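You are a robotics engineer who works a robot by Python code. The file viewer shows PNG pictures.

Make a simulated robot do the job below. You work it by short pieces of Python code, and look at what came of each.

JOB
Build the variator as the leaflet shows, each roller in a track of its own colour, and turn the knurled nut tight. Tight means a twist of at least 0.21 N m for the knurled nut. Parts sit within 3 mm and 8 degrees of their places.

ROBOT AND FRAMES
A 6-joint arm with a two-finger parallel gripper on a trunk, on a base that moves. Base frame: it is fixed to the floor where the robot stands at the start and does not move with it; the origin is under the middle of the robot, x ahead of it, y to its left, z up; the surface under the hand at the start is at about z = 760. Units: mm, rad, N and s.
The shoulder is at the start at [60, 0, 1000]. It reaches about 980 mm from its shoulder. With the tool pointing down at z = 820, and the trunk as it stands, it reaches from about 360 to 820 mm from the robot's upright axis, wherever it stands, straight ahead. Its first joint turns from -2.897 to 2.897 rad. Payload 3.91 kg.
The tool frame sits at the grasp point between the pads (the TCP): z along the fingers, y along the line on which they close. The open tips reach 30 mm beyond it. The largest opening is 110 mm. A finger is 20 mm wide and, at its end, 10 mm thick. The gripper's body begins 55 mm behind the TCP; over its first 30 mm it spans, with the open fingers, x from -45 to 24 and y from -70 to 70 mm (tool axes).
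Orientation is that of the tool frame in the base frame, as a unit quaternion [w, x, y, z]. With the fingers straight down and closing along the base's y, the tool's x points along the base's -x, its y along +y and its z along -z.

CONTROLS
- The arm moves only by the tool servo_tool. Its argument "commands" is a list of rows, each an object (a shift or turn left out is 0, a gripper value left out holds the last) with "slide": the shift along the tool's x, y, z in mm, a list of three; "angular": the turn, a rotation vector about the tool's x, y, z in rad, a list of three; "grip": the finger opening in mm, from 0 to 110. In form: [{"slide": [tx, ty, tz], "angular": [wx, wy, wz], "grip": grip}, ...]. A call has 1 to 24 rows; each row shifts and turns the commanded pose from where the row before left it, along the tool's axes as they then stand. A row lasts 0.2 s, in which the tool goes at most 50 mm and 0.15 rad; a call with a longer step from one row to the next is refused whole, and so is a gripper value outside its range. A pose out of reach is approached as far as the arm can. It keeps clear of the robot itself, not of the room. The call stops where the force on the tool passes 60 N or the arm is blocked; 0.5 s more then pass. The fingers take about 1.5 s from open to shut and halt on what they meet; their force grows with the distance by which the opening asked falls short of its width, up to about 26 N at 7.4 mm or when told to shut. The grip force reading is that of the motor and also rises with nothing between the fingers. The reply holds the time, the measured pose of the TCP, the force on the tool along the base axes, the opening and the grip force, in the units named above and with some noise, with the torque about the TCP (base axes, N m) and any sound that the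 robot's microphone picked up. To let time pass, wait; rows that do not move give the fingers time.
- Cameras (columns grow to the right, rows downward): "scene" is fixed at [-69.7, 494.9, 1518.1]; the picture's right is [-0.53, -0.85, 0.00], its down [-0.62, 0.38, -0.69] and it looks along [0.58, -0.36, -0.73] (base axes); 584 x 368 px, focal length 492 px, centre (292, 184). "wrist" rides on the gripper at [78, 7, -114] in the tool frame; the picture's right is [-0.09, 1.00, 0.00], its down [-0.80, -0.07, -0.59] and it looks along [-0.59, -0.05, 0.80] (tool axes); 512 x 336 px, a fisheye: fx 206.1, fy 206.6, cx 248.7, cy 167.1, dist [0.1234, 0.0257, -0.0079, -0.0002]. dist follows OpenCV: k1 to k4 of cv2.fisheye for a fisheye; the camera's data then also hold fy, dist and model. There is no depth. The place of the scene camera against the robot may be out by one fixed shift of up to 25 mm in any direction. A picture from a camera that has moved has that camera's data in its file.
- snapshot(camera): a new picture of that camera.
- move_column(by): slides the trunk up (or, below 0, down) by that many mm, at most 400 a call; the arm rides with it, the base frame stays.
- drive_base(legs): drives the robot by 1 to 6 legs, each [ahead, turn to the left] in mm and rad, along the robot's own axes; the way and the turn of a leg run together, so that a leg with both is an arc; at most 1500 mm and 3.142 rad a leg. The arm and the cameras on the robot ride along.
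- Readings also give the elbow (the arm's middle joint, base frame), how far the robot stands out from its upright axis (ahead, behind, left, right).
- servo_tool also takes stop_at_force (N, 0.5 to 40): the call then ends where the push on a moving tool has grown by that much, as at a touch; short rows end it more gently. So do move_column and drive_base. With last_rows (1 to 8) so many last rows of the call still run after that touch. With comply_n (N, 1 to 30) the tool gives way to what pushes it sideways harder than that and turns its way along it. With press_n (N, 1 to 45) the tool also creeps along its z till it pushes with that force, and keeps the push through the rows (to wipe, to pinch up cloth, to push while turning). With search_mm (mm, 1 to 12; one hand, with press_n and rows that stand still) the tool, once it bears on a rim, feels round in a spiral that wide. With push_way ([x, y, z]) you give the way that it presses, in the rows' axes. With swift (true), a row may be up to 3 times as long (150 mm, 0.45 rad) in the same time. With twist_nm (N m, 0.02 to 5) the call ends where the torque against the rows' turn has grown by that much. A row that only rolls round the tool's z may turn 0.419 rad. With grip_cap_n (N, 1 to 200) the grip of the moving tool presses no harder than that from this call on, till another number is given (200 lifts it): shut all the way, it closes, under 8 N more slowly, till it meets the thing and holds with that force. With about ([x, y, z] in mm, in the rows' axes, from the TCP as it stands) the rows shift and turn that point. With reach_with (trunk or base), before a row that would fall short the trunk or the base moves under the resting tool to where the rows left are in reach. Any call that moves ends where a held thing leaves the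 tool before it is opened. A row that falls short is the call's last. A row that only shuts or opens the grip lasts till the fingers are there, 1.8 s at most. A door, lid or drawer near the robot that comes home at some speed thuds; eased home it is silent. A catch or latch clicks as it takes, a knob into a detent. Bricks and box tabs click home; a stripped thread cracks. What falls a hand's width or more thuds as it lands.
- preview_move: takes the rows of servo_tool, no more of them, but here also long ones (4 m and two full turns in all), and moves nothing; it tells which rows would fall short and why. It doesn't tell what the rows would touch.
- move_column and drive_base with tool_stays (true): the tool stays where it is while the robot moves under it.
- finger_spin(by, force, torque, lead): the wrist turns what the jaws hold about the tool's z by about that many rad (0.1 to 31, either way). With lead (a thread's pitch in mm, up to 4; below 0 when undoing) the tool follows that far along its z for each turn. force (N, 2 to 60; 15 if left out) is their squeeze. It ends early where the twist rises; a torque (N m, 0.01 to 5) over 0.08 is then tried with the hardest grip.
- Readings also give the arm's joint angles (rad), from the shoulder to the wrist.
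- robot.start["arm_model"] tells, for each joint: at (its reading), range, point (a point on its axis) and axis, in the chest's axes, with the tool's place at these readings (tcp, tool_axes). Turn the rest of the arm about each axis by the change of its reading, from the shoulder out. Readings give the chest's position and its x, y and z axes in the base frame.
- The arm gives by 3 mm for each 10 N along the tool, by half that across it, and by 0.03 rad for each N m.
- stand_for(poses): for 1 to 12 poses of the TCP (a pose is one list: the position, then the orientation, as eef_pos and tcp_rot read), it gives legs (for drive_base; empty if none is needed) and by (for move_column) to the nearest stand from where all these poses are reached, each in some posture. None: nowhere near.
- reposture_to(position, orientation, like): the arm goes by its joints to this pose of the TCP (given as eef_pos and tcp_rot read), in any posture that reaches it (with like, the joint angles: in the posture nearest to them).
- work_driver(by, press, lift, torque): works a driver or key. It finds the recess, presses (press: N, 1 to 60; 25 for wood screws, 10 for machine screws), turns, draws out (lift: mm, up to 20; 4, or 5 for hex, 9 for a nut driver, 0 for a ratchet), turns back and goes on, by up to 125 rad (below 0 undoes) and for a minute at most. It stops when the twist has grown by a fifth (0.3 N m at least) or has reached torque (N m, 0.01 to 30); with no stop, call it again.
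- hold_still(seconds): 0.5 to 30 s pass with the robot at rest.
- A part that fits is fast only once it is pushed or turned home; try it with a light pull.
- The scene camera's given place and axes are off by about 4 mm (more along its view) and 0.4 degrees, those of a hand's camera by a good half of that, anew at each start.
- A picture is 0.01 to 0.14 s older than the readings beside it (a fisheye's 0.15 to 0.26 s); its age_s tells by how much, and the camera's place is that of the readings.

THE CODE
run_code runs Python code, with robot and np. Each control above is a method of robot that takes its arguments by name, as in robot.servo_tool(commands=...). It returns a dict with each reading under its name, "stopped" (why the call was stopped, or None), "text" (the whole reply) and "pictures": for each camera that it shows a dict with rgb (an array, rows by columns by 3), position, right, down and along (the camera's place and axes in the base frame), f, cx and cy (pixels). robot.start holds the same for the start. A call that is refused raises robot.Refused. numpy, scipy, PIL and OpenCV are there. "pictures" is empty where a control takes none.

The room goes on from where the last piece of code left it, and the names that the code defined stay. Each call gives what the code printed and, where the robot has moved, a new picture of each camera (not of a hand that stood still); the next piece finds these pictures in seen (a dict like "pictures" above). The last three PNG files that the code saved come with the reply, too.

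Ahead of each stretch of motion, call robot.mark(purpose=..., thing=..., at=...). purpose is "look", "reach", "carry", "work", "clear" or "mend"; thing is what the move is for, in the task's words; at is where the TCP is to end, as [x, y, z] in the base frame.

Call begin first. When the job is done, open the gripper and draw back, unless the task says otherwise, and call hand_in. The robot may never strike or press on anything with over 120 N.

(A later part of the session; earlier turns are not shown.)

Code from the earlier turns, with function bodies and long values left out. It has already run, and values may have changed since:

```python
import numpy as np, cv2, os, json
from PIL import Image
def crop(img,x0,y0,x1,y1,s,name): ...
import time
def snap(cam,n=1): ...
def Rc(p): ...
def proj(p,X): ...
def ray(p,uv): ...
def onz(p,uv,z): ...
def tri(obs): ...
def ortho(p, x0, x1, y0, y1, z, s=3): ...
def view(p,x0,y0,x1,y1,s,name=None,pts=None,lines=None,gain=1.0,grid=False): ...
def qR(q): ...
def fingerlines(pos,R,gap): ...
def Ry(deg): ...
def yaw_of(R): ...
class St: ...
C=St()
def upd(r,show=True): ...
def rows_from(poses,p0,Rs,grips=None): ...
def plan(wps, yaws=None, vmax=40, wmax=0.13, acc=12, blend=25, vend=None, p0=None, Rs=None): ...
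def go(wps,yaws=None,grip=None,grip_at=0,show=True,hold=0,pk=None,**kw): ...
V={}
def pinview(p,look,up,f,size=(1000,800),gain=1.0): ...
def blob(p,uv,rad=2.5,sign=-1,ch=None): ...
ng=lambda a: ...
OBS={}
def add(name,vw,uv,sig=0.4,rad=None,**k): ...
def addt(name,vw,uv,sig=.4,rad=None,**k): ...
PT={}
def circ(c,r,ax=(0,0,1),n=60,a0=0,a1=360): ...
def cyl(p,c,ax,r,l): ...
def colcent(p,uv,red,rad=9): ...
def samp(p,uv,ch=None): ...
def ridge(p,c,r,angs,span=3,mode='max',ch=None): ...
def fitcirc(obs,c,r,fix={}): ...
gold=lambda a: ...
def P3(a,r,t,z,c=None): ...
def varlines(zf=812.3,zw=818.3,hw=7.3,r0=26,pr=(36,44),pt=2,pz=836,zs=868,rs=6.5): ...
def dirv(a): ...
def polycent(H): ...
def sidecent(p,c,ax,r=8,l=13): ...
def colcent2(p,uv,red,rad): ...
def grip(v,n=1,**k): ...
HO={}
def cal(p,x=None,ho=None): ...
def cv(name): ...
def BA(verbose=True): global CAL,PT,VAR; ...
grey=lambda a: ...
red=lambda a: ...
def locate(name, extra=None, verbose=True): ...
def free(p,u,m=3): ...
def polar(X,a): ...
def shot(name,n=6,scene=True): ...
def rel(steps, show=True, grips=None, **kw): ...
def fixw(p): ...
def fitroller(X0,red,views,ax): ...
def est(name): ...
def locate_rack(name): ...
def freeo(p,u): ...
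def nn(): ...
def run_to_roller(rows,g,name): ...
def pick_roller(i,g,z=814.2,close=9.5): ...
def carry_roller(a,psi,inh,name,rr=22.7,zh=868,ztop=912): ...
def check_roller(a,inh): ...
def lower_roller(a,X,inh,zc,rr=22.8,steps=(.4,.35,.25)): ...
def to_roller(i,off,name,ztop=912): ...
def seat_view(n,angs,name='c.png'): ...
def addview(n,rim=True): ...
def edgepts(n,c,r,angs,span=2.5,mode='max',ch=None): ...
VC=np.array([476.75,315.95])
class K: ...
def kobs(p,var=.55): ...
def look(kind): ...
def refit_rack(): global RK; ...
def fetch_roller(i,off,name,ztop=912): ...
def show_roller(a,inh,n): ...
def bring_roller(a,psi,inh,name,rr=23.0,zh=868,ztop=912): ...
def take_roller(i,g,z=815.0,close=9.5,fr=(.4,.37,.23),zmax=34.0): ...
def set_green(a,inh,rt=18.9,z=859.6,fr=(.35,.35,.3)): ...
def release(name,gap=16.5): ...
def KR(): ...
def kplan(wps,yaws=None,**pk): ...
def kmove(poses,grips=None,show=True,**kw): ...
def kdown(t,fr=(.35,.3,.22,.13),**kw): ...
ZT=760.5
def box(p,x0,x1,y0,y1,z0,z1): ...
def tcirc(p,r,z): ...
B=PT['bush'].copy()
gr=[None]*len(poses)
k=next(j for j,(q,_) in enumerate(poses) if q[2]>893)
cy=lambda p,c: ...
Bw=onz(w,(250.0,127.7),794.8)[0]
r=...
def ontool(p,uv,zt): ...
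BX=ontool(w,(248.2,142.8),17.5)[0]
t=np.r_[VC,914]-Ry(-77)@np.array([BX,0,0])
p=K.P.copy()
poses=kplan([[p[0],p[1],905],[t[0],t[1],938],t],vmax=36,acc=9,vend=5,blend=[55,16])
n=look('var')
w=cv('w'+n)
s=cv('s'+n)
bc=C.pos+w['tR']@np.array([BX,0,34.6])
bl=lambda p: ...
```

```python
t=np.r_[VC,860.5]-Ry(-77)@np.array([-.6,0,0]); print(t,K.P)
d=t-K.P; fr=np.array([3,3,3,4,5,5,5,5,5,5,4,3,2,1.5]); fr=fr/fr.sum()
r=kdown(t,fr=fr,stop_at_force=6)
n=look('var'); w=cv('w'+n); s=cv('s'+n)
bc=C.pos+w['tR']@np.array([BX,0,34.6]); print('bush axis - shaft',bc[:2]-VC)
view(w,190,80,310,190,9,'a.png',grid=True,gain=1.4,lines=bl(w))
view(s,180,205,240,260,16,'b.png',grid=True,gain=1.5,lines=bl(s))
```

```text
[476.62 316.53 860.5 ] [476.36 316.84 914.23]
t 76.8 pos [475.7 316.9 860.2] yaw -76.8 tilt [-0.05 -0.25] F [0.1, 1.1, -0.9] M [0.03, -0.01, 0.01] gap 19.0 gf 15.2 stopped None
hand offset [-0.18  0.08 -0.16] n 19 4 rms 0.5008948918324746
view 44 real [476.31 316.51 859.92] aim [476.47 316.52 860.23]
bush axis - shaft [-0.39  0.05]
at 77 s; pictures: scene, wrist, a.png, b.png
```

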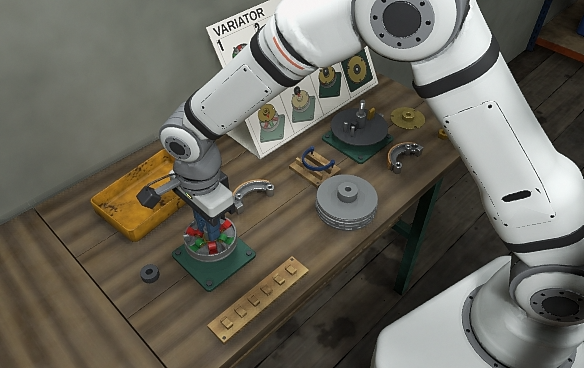

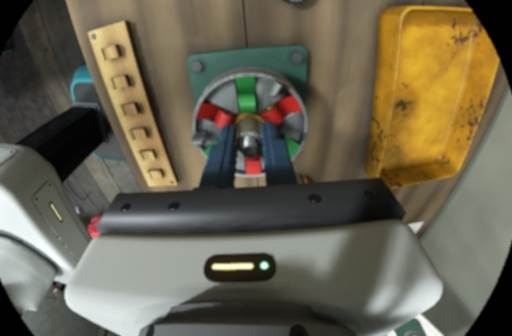

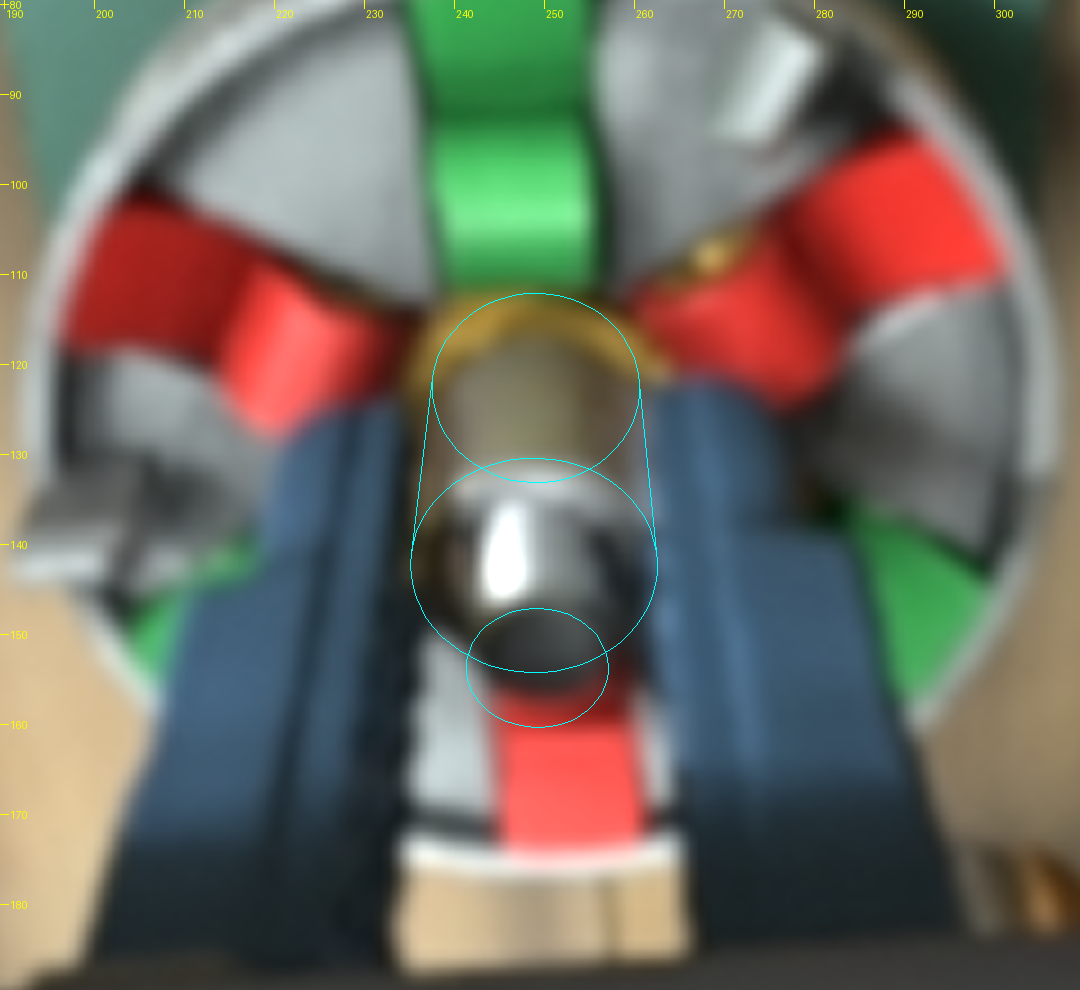

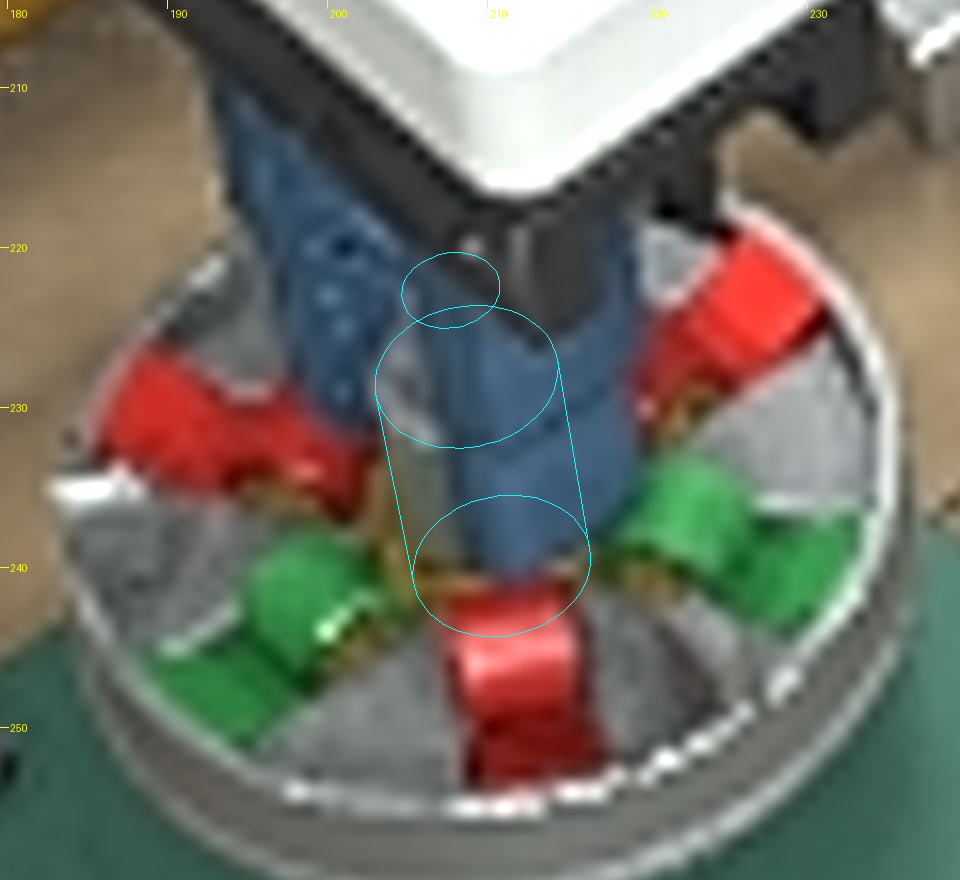

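```python
n=release('bush',26)
s=cv('s'+n); view(s,180,205,240,260,14,'a.png',gain=1.5)
s=cv('s0'); w0=cv('w0'); w1=cv('w1')
print('brake shaft top',tri([(s,(362.3,101.5)),(w0,(195.5,156.5))]), tri([(s,(362.3,101.5)),(w1,(34,192.5))]))
print('gold cam',tri([(s,(372,108.5)),(w0,(185.5,149.5))]))
for nm,uv in(('n1',(391.3,115.3)),('n2',(414.7,109.7)),('n3',(415,126.5))):
    X=onz(s,uv,763.5)[0]; print(nm,X)
Pc=PT['plate']; 
Image.fromarray(np.hstack([ortho(q,Pc[0]-60,Pc[0]+60,Pc[1]-60,Pc[1]+60,763.5,6) for q in(s,w0)])).save('b.png')
```

```text
t 77.5 pos [477.4 316.5 859.5] yaw -76.8 tilt [-0.14 -0.18] F [0.3, 0.5, -0.1] M [-0.01, 0.02, 0.03] gap 25.8 gf 0.0 stopped None
brake shaft top (array([ 603.78, -118.25,  867.09]), [array([-0.3, -0.2]), array([-0.2, -0.3])]) (array([ 609.8 , -126.92,  857.3 ]), [array([0.7, 0.7]), array([0.3, 1.2])])
gold cam (array([ 602.33, -149.38,  836.11]), [array([-0.2, -0.1]), array([-0.2, -0.2])])
n1 [ 624.94 -240.16  763.5 ]
n2 [ 611.71 -304.91  763.5 ]
n3 [ 561.7  -261.25  763.5 ]
at 78 s; pictures: scene, wrist, c.png, a.png, b.png
```

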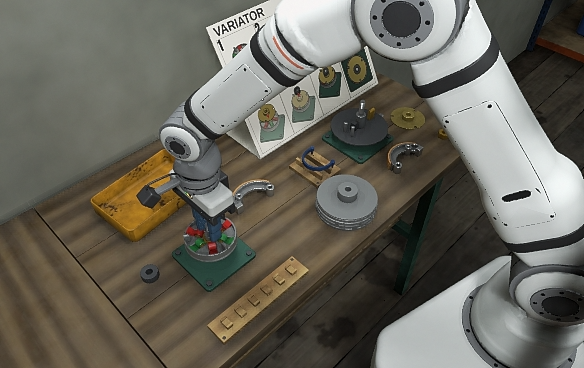

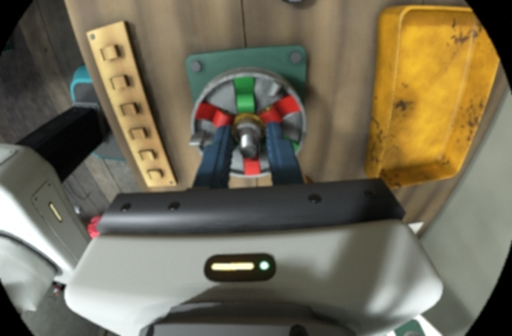

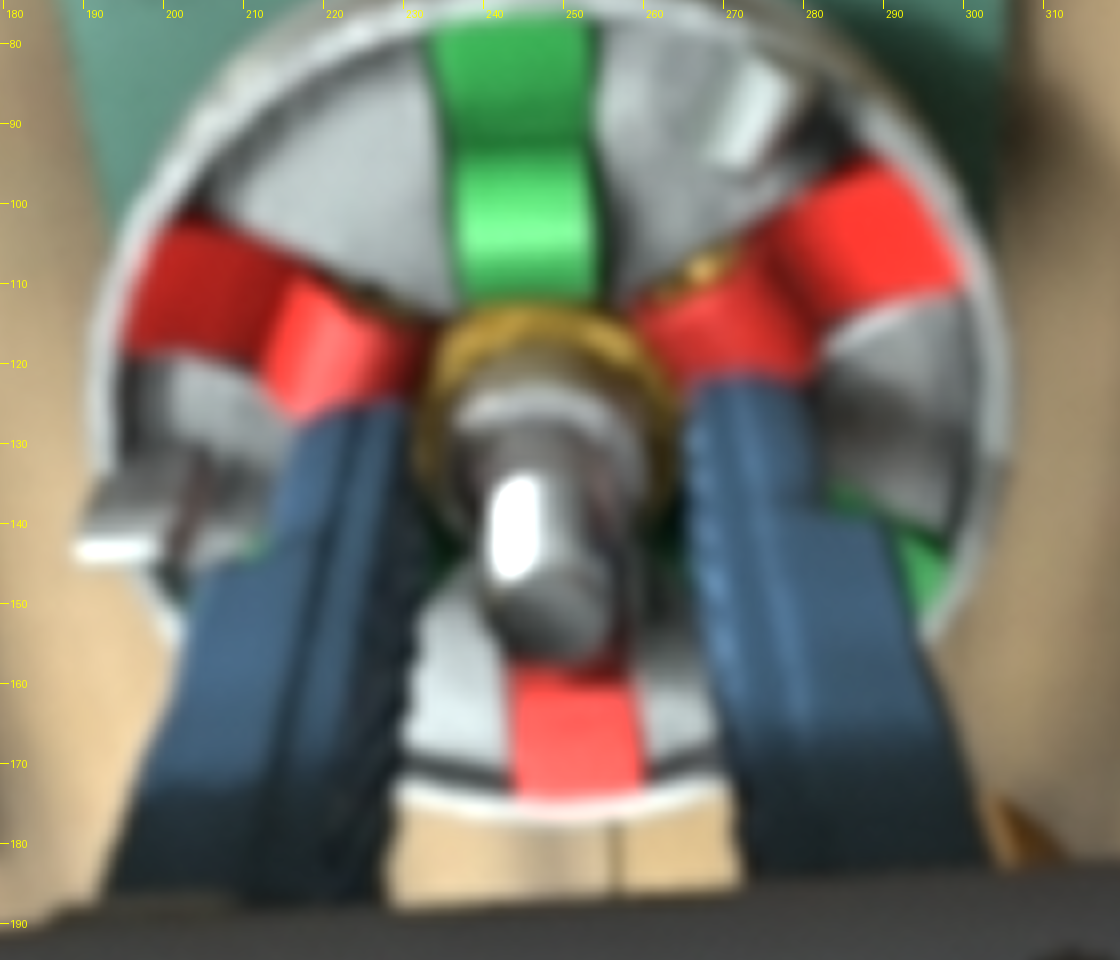

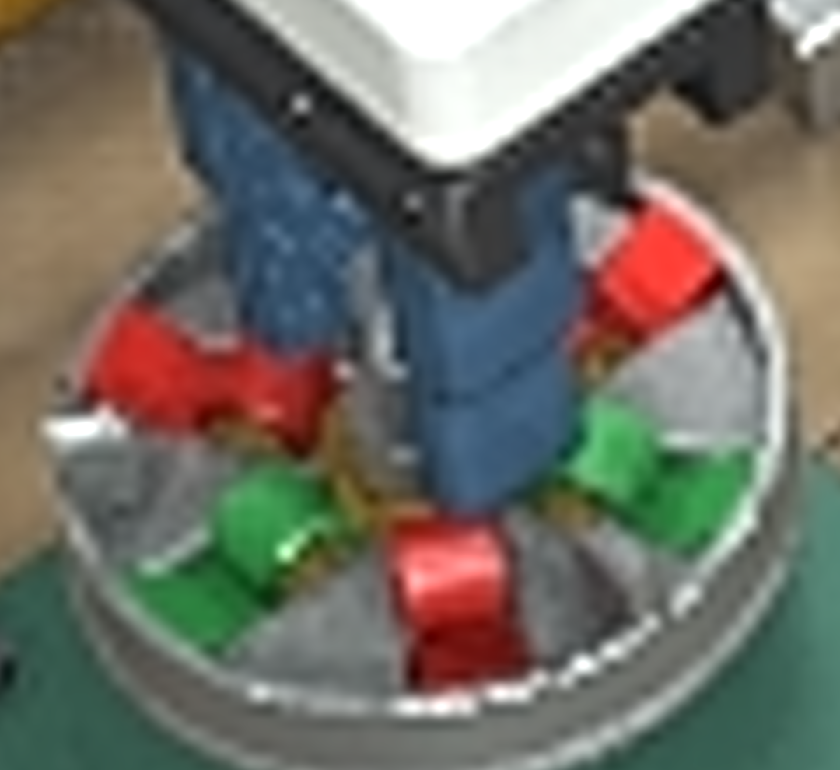

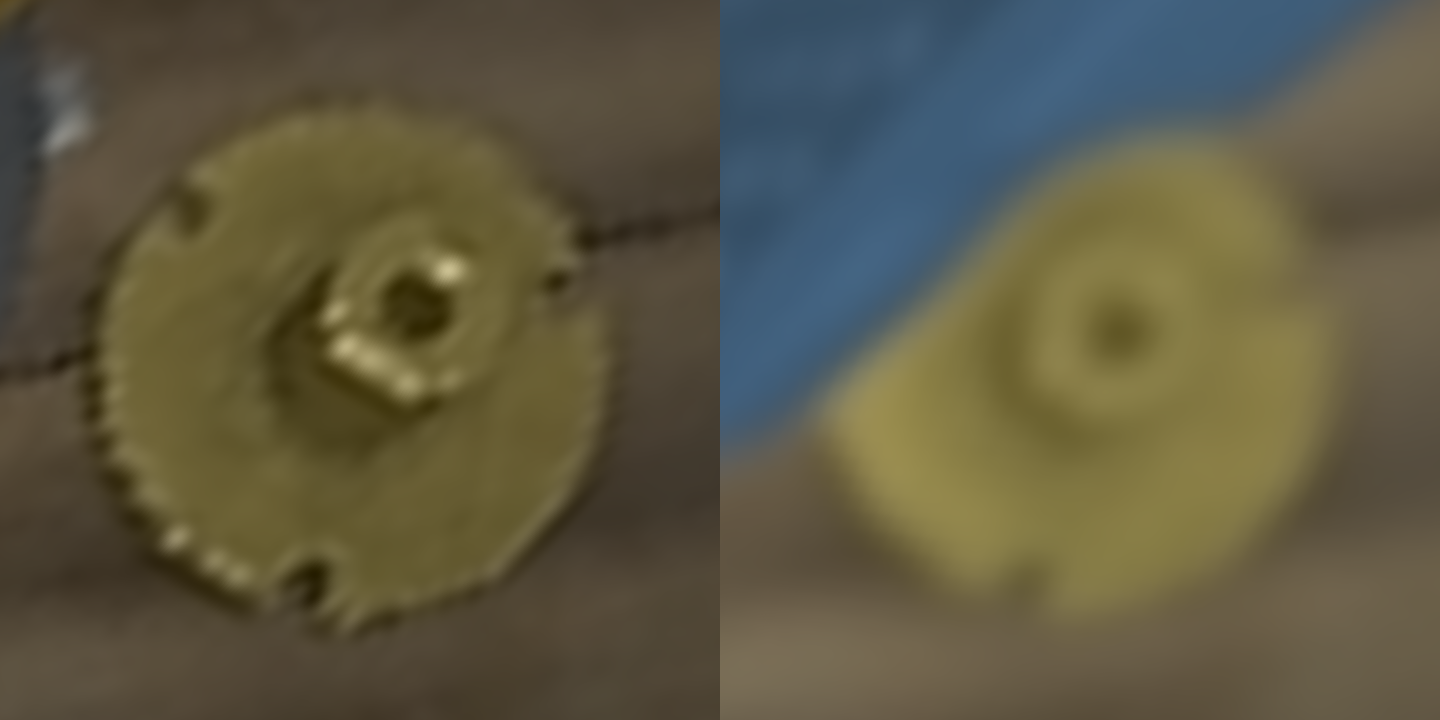

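```python
Pc=np.array([597.8,-269.3]); p=K.P.copy()
poses=kplan([[p[0],p[1],935],[Pc[0],Pc[1],945],[Pc[0],Pc[1],835]],[K.yaw,-73,-73],vmax=48,acc=10,vend=7,blend=[35,55])
gr=[None]*len(poses); k=next(j for j,(q,_) in enumerate(poses) if q[2]>900); gr[k]=48
print(len(poses),robot.preview_move(commands=rows_from(poses,K.P,KR(),gr))['text']); print(np.array([q for q,_ in poses]))
robot.mark(purpose='reach',thing='ramp plate',at=[Pc[0],Pc[1],795])
kmove(poses,gr); n=look(None)
w=cv('w'+n); s=cv('s'+n)
view(w,190,60,310,180,9,'a.png',grid=True,gain=1.3)
view(s,180,205,240,260,16,'b.png',gain=1.4,lines=[proj(s,circ([*VC,829],10))])
Image.fromarray(ortho(w,Pc[0]-60,Pc[0]+60,Pc[1]-60,Pc[1]+60,763.5,8)).save('c.png')
```

```text
21 every row is in reach
[[ 476.47  316.52  869.89]
 [ 476.47  316.52  889.22]
 [ 477.11  313.46  917.82]
 [ 483.53  282.43  935.58]
 [ 492.94  237.01  936.36]
 [ 502.35  191.59  937.13]
 [ 511.75  146.17  937.91]
 [ 521.16  100.75  938.68]
 [ 530.57   55.33  939.46]
 [ 539.97    9.9   940.23]
 [ 549.38  -35.52  941.01]
 [ 558.79  -80.94  941.78]
 [ 568.2  -126.36  942.56]
 [ 577.6  -171.78  943.34]
 [ 587.01 -217.2   944.08]
 [ 594.71 -254.36  932.4 ]
 [ 597.63 -268.48  902.62]
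 [ 597.8  -269.3   875.59]
 [ 597.8  -269.3   855.3 ]
 [ 597.8  -269.3   841.77]
 [ 597.8  -269.3   835.  ]]
t 82.1 pos [ 594.1 -270.4  831.6] yaw -73.2 tilt [0.04 0.25] F [0.1, -0.3, -0.2] M [0.0, 0.02, 0.0] gap 48.0 gf 0.1 stopped None
view 46 real [ 594.38 -270.91  832.42] aim [ 594.78 -270.72  832.72]
at 82 s; pictures: scene, wrist, a.png, b.png, c.png
```

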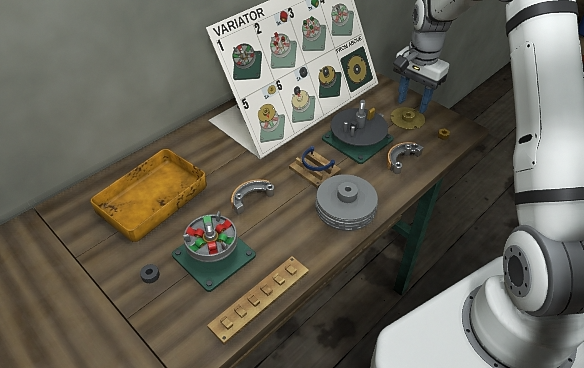

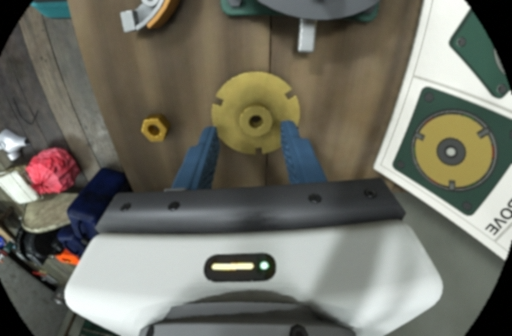

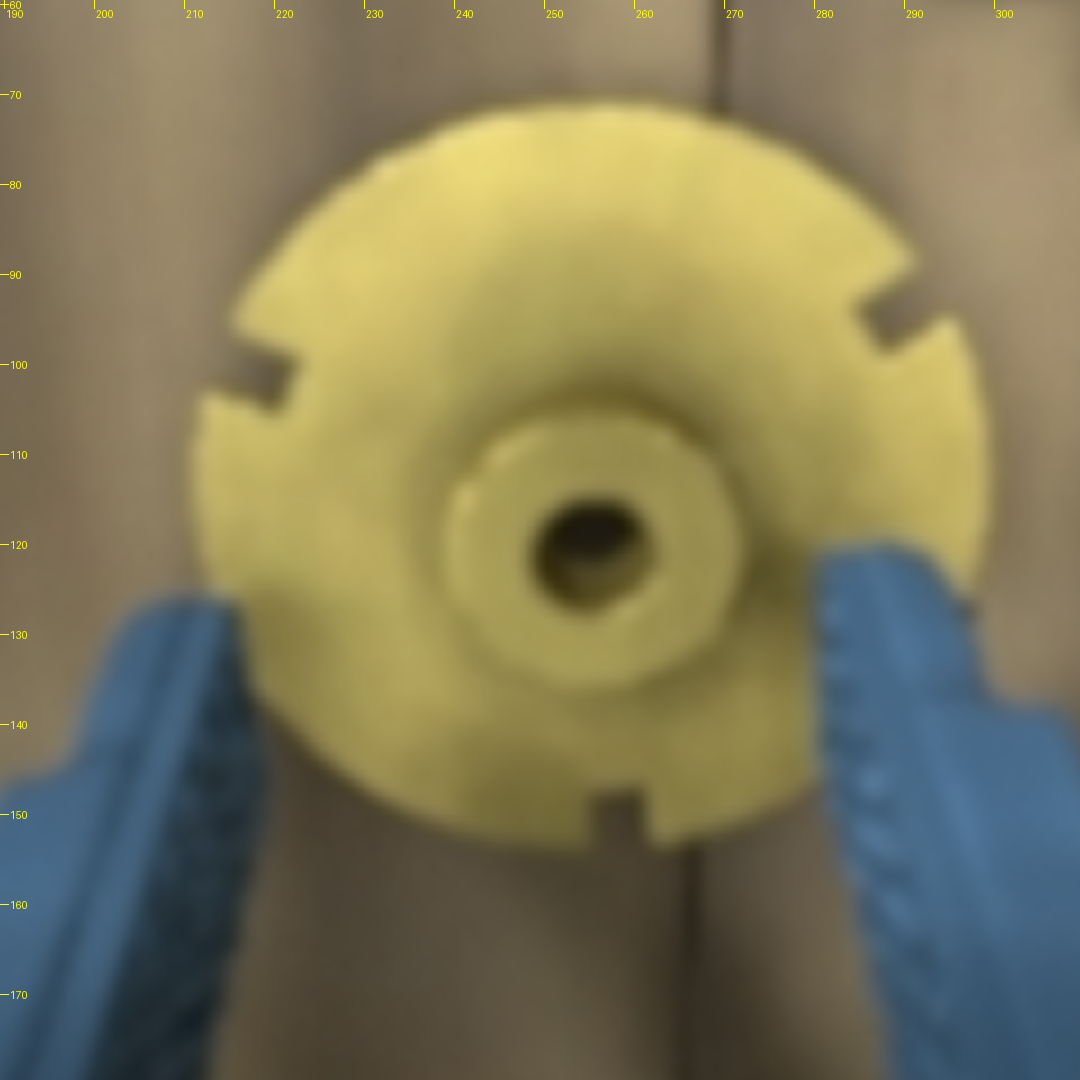

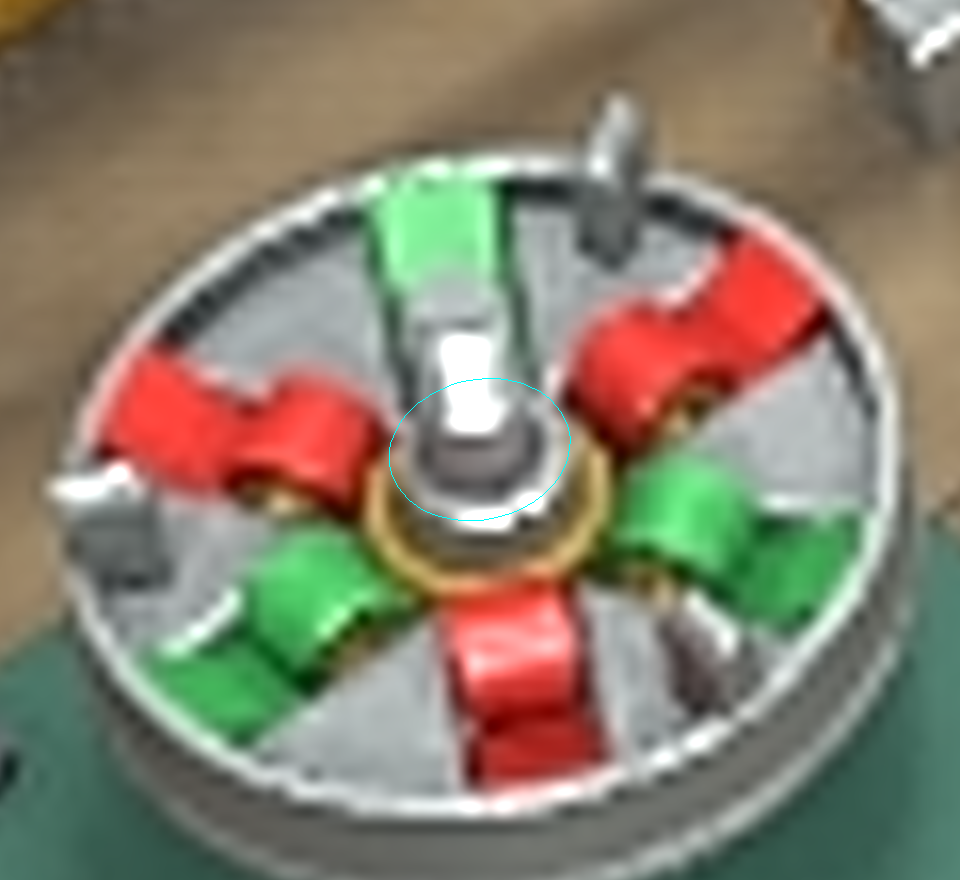

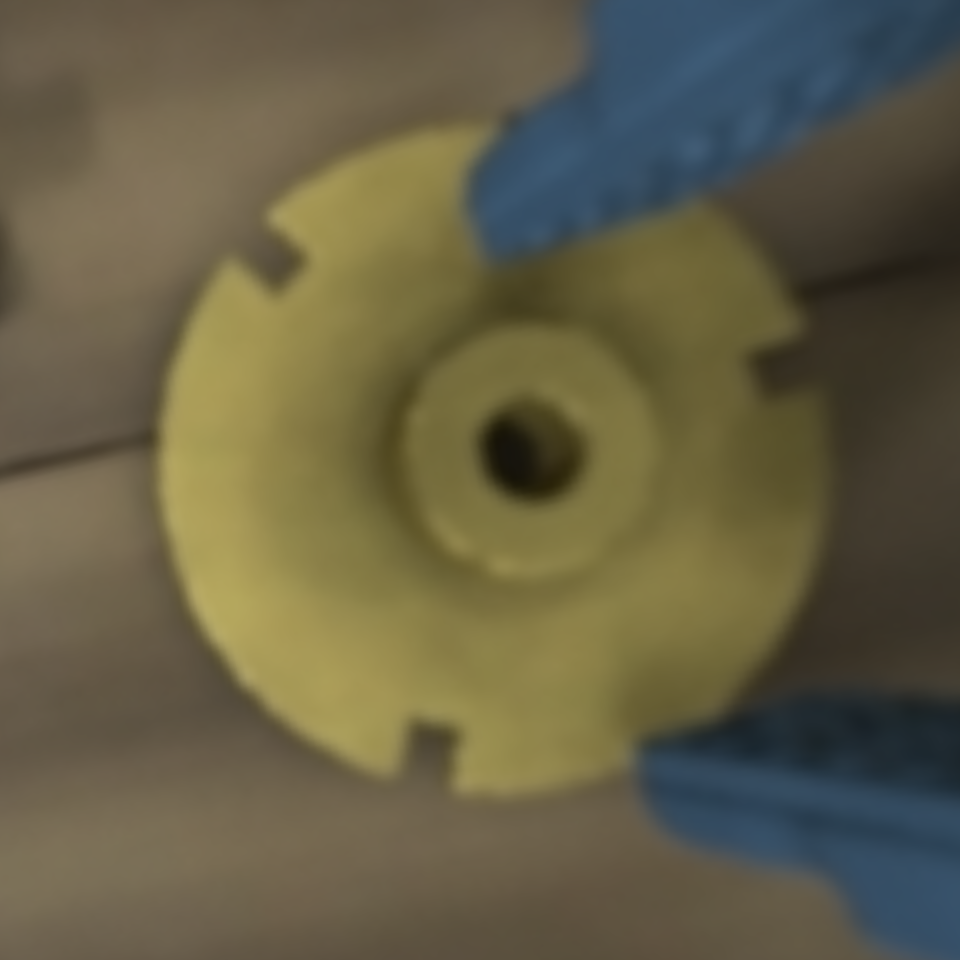

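```python
K.yaw=-73.3; K.E=np.array([0,.25])
yel=lambda a:(a[...,0]+a[...,1])/2-a[...,2]
def plate_fit(vw,c,z,r=42,angs=None):
    p=V[vw]; q=cv(vw); c=np.r_[c[:2],z]
    for it in range(3):
        A=[a for a in (range(0,360,4) if angs is None else angs) if vw[0]=='s' or free(p,proj(q,P3(a,r,0,z,c))[0],4)]
        e=ridge(q,c,r,A,3,'fall',yel); x,sd=fitcirc([(q,e)],c,r,fix={2:z}); c=x[:3]; r=x[3]
    return c,r,e,sd
def notch_angle(vw,c,z,a0,r0=36,r1=39.5,ch=None):
    q=cv(vw); t=np.linspace(-8,8,161); prof=np.mean([samp(q,proj(q,[P3(a0,r,tt,z,c) for tt in t]),ch or yel) for r in np.linspace(r0,r1,5)],0)
    g=np.gradient(np.convolve(prof,np.ones(5)/5,'same')); g[:6]=0; g[-6:]=0
    def pk(g):
        i=np.argmax(g); m=(abs(np.arange(len(g))-i)<14); wv=np.clip(g-.5*g[i],0,None)*m; return (wv*t).sum()/wv.sum()
    a,b=pk(-g),pk(g); return a0+np.degrees((a+b)/2/((r0+r1)/2)),b-a
n='46'
c,r,ew,sd=plate_fit('w46',[598,-271],763.5); print(c,r,sd)
cs,rs_,es,sd=plate_fit('s0',[598,-269],763.5); print(cs,rs_,sd)
print('joint',fitcirc([(cv('w46'),ew),(cv('s0'),es)],c,r))
for a in(47,167,-73): print(notch_angle('w46',c,763.5,a))
print('hub top',tri([(cv('w46'),(255.6,120.8)),(cv('s0'),(408.1,114))]),onz(cv('w46'),(255.6,120.6),775))
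print('gnut',tri([(cv('w46'),blob(V['w46'],(152.5,130),5)),(cv('s0'),OBS['gnut']['s0'][0])]))
s=cv('s46'); w=cv('w46')
view(s,380,70,450,135,15,'a.png',gain=1.6,lines=[proj(s,l) for l in fingerlines(C.pos,w['tR'],48.5)]+[proj(s,circ(c,r)),proj(s,circ([c[0],c[1],775],15))])
view(w,190,60,310,180,8,'b.png',gain=1.3,lines=[proj(w,circ(c,r)),proj(w,circ([c[0],c[1],775],15)),proj(w,circ([c[0],c[1],775],6.4))])
view(w,375,70,512,230,7,'c.png')
```

```text
[ 600.27 -271.01  763.5 ] 41.88784808837794 0.5250552074049898
[ 597.79 -267.91  763.5 ] 42.243440210397424 1.133982839125608
joint (array([ 600.88, -272.32,  759.47,   42.65]), np.float64(0.987986463279119))
(np.float64(47.678518575221425), np.float64(6.037490232423387))
(np.float64(167.25068315164182), np.float64(6.453361487812093))
(np.float64(-72.49832089603541), np.float64(6.44071074858444))
hub top (array([ 600.81, -272.03,  770.77]), [array([ 0.1, -0.1]), array([ 0.1, -0. ])]) [[ 600.21 -270.13  775.  ]]
gnut (array([ 504.44, -298.38,  771.91]), [array([ 0.1, -0.1]), array([ 0.1, -0.1])])
at 82 s; pictures: a.png, b.png, c.png
```

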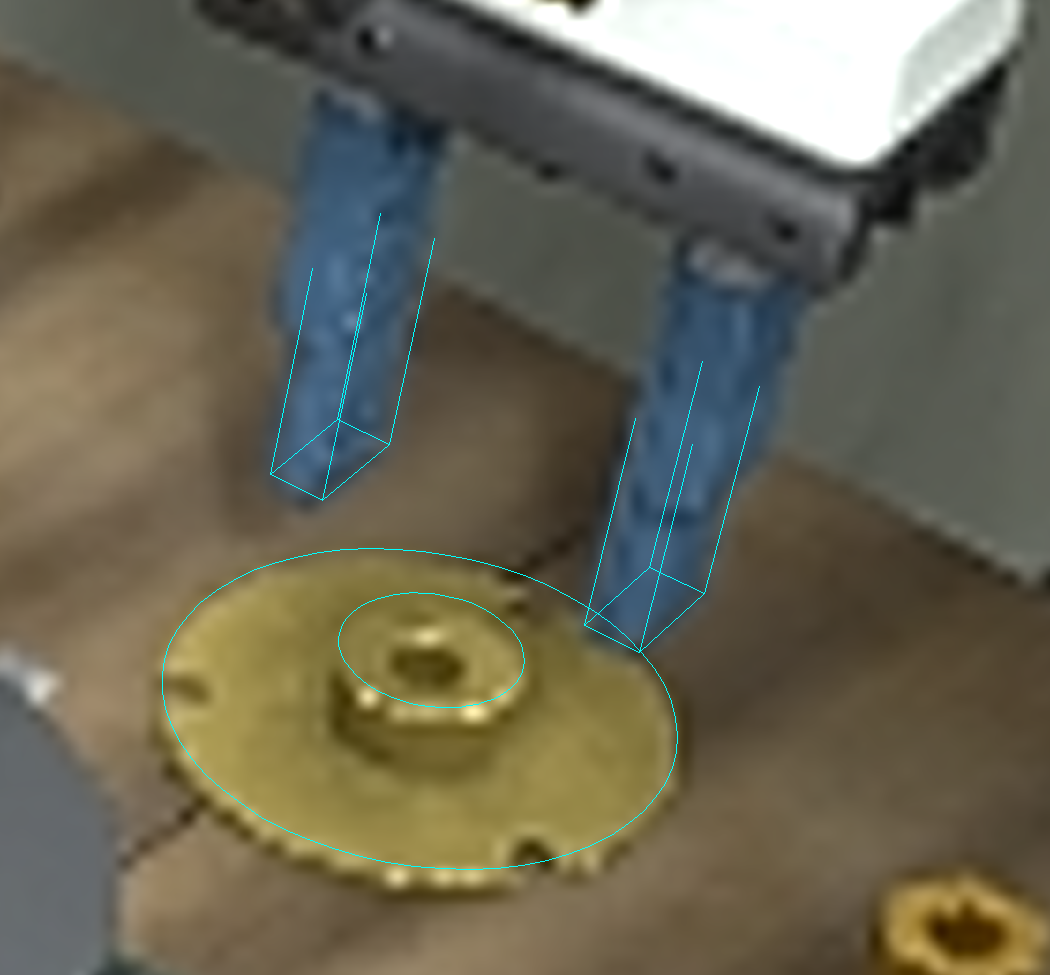

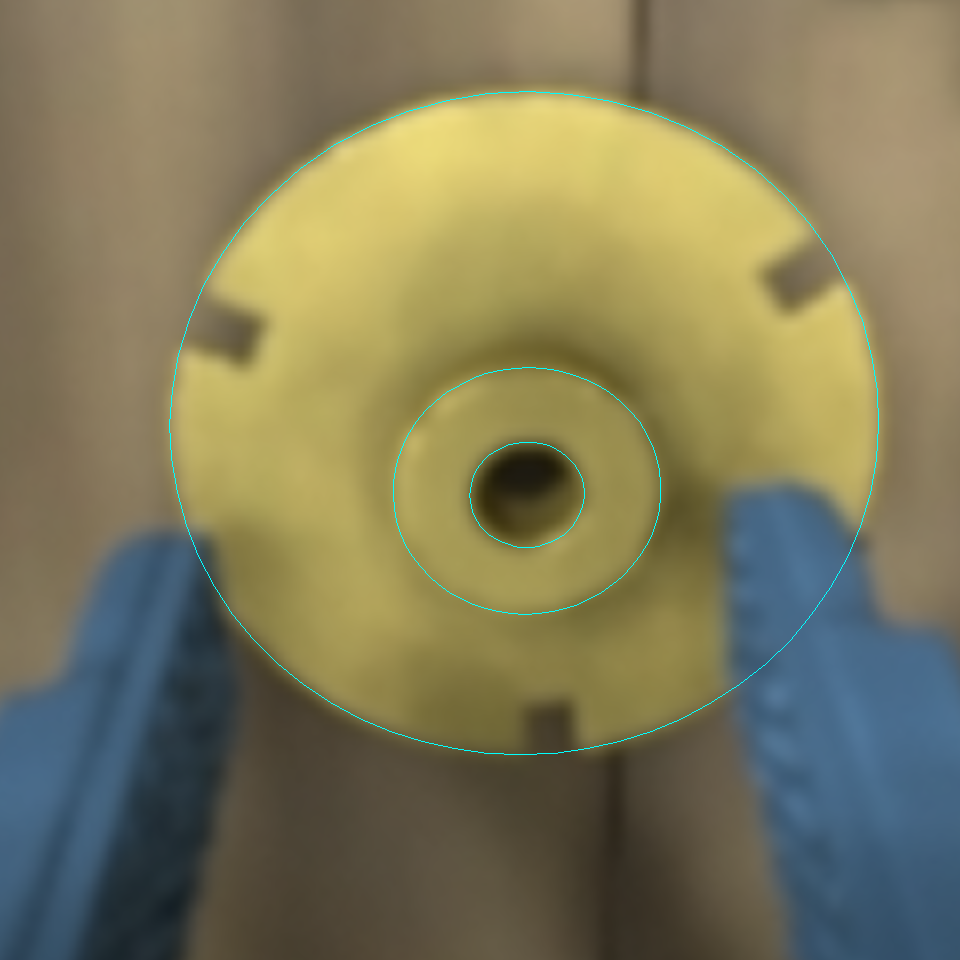

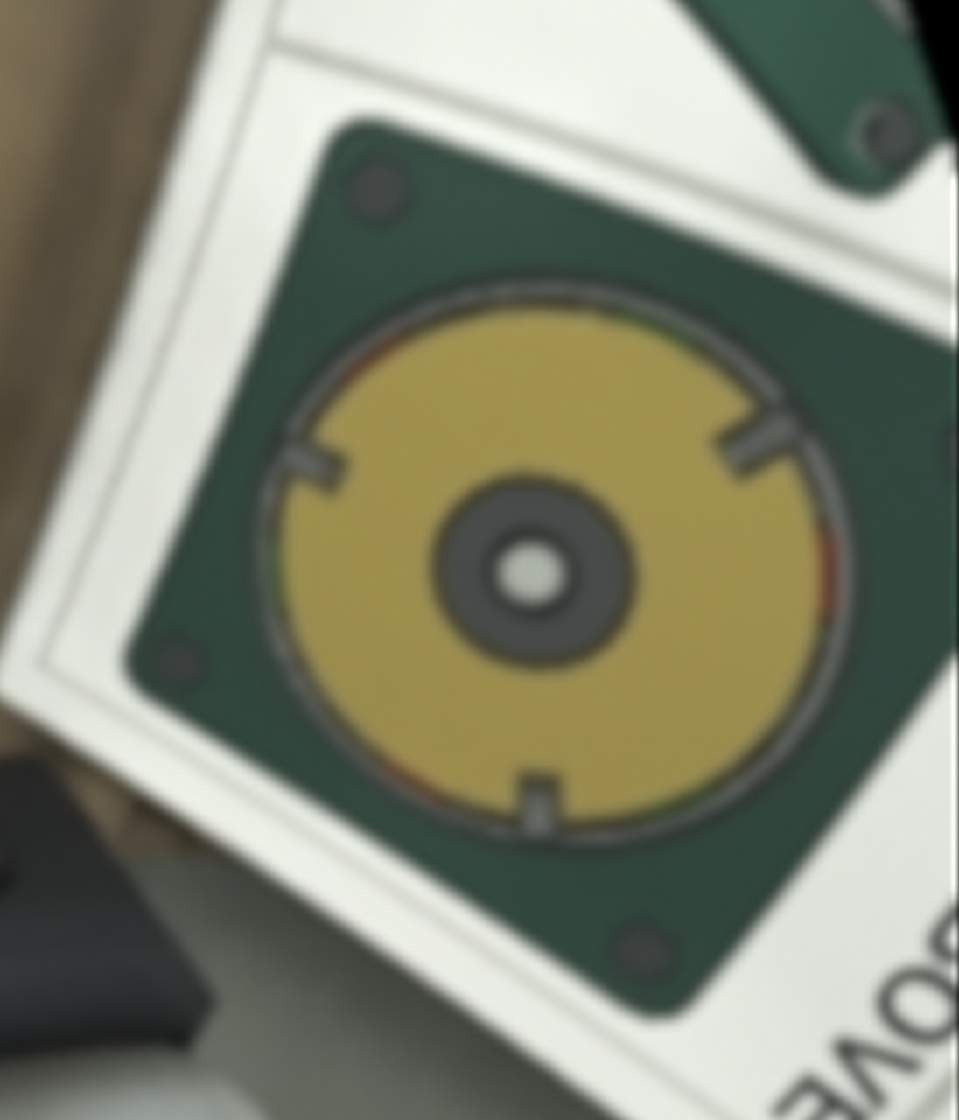

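```python
robot.mark(purpose='reach',thing='ramp plate',at=[600.5,-271.4,794.5])
d=np.array([600.5,-271.4,794.3])-K.P
ps=[(K.P+np.r_[d[:2]*a,d[2]*b],Ry(K.yaw)) for a,b in((.5,.12),(.9,.26),(1,.42),(1,.58),(1,.73),(1,.86),(1,.95),(1,1))]
r=kmove(ps,stop_at_force=3.5)
n=look(None); w=cv('w'+n); s=cv('s'+n)
c,r_,ew,sd=plate_fit('w'+n,[600.5,-271.4],762.5); print(c,r_,sd,w['tR'].T@(c-C.pos))
view(w,180,70,320,190,8,'a.png',grid=True,gain=1.3,lines=[proj(w,circ(c,r_))]+[proj(w,l) for l in fingerlines(C.pos,w['tR'],48.5)])
view(s,380,85,445,140,16,'b.png',gain=1.6,lines=[proj(s,l) for l in fingerlines(C.pos,w['tR'],48.5)])
```

```text
t 84.2 pos [ 600.2 -271.1  795.2] yaw -73.0 tilt [-0.05  0.32] F [-0.1, 0.3, 0.4] M [0.0, 0.0, -0.01] gap 48.0 gf 0.1 stopped None
view 47 real [ 600.22 -270.54  795.64] aim [ 600.36 -270.98  794.95]
[ 599.58 -270.19  762.5 ] 41.708661021502614 0.4846098880522389 [ 0.35 -0.52 33.15]
at 84 s; pictures: scene, wrist, a.png, b.png
```

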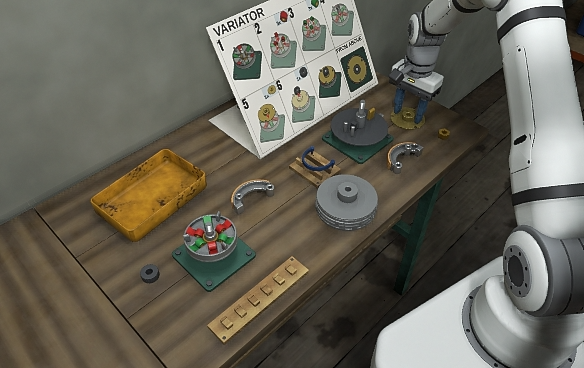

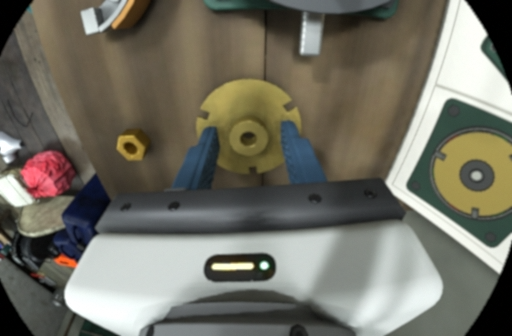

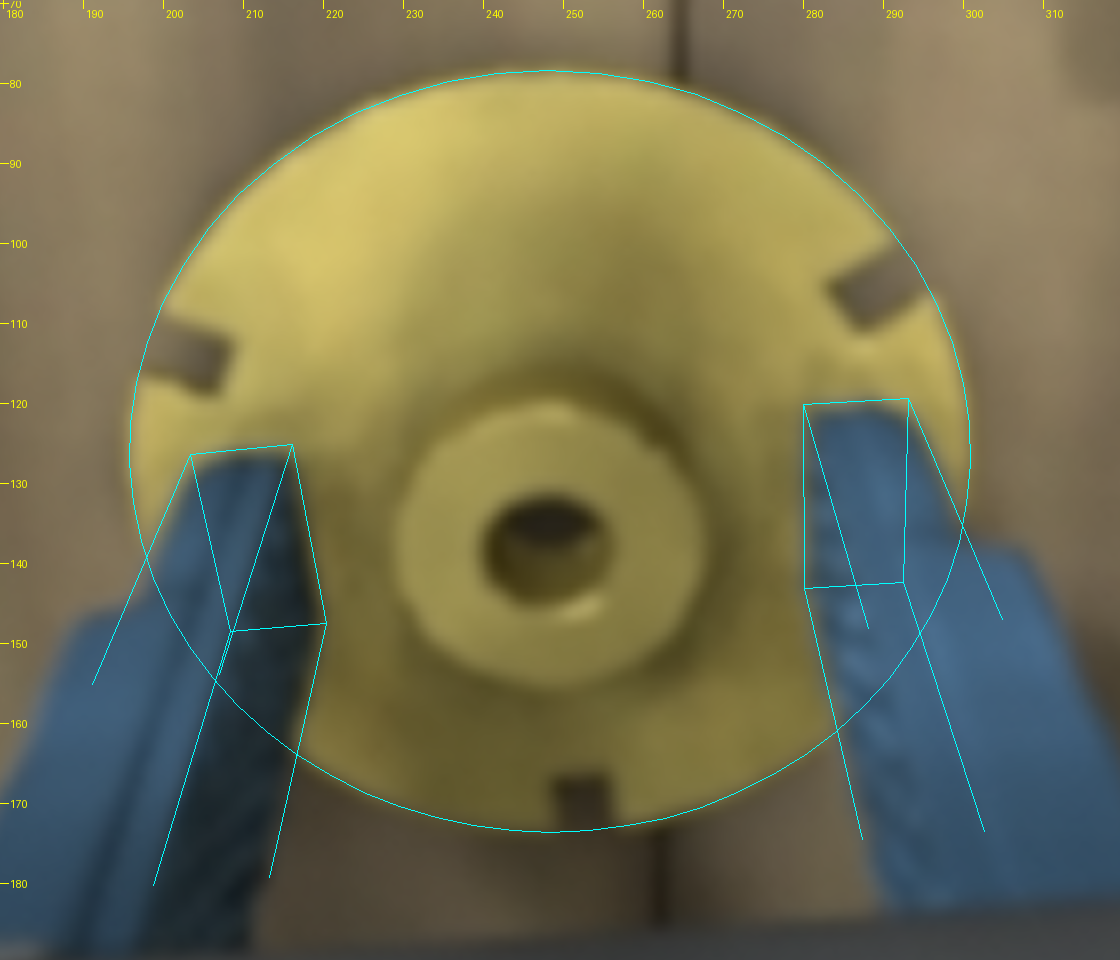

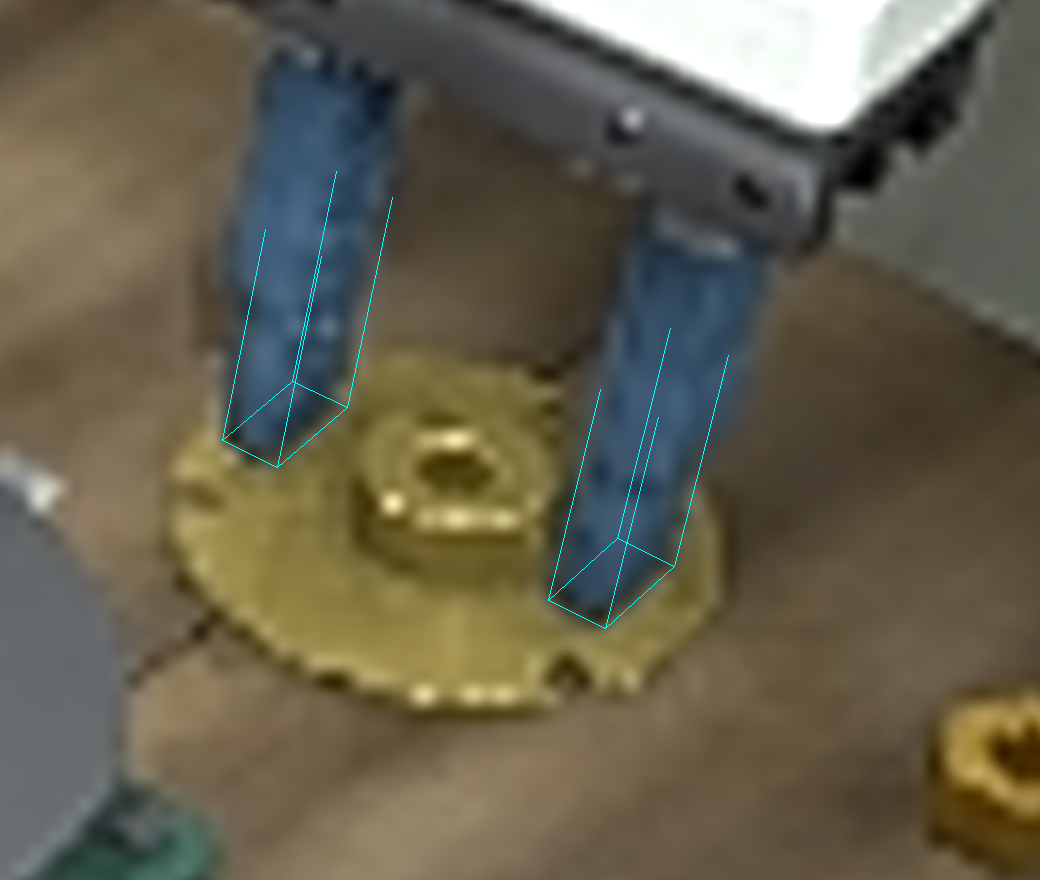

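```python
r=kdown(K.P+[0,0,-2.3],fr=(.6,.4),stop_at_force=3)
r=grip(23.5); time.sleep(.3)
n=look(None); w=cv('w'+n)
def plate_in_hand(n,z0=31.5):
    w=cv('w'+n); c0=C.pos+w['tR']@[0,0,z0]
    c,r_,ew,sd=plate_fit('w'+n,c0,c0[2]); x,sd=fitcirc([(w,ew)],c,42,fix={3:42}); c=x[:3]
    y=yaw_of(w['tR']); an=[notch_angle('w'+n,c,c[2],y+k)[0]-y-k for k in(120,240,0)]
    print('plate in tool',w['tR'].T@(c-C.pos),'sd %.2f'%sd,'notches vs yaw',np.round(an,2)); return c,an,ew
c,an,ew=plate_in_hand(n)
view(w,180,70,320,190,8,'a.png',grid=True,gain=1.3,lines=[proj(w,circ(c,42)),proj(w,circ(c+[0,0,11.5],15)),proj(w,circ(c+[0,0,11.5],6.4))],pts=ew)
```

```text
t 85.0 pos [ 601.4 -271.   793.4] yaw -73.2 tilt [-0.05  0.32] F [-0.2, 0.1, 0.7] M [0.0, 0.02, -0.02] gap 48.0 gf 0.0 stopped None
t 86.3 pos [ 601.  -271.2  793.9] yaw -73.1 tilt [-0.3  -0.21] F [0.3, -0.3, 0.1] M [-0.08, 0.02, 0.02] gap 28.9 gf 15.9 stopped None
view 48 real [ 601.51 -270.92  794.06] aim [ 600.76 -270.96  793.14]
plate in tool [ 0.45 -0.03 31.13] sd 0.32 notches vs yaw [0.37 0.27 0.42]
at 86 s; pictures: scene, wrist, a.png
```

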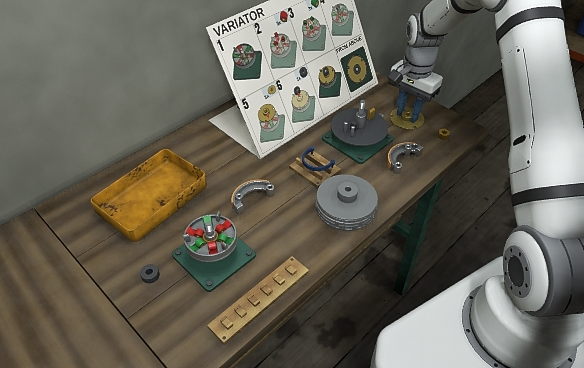

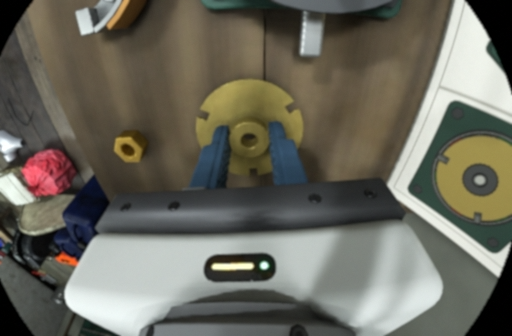

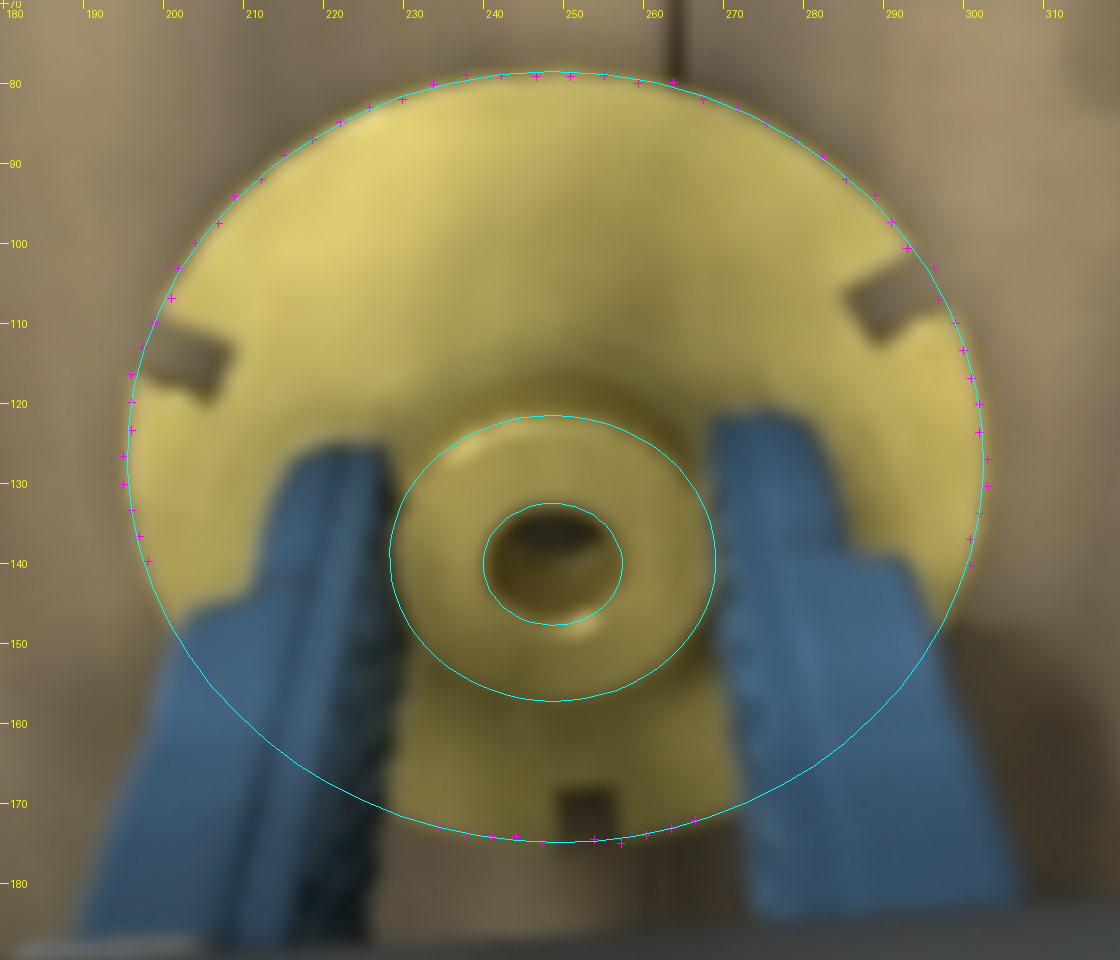

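```python
PX=.45; PSI=-47.35
t=np.r_[VC,899]-Ry(PSI)@np.array([PX,0,0]); p=K.P.copy(); K.E=np.array([0,.15])
robot.mark(purpose='carry',thing='ramp plate',at=[t[0],t[1],862])
poses=kplan([[p[0],p[1],945],[t[0],t[1],945],t],[K.yaw,PSI,PSI],vmax=44,acc=9,vend=6,blend=[50,30]); print(len(poses))
kmove(poses)
n=nn(); shot(n); HO[n]=np.zeros(3); w=cv('w'+n); s=cv('s'+n); print(w['tp'])
view(w,180,40,320,190,7.5,'a.png',grid=True,gain=1.3,lines=[proj(w,circ(VAR[:3],VAR[3]))],pts=proj(w,[PT[k] for k in('bA','bB','bC','bD')]))
view(s,170,185,250,268,13,'b.png',gain=1.4)
```

```text
23
t 91.3 pos [476.9 316.9 894.9] yaw -47.8 tilt [ 0.07 -0.41] F [0.9, 0.2, -2.5] M [0.03, 0.03, -0.04] gap 28.9 gf 15.5 stopped None
[477.02 316.56 895.28]
at 91 s; pictures: scene, wrist, a.png, b.png
```

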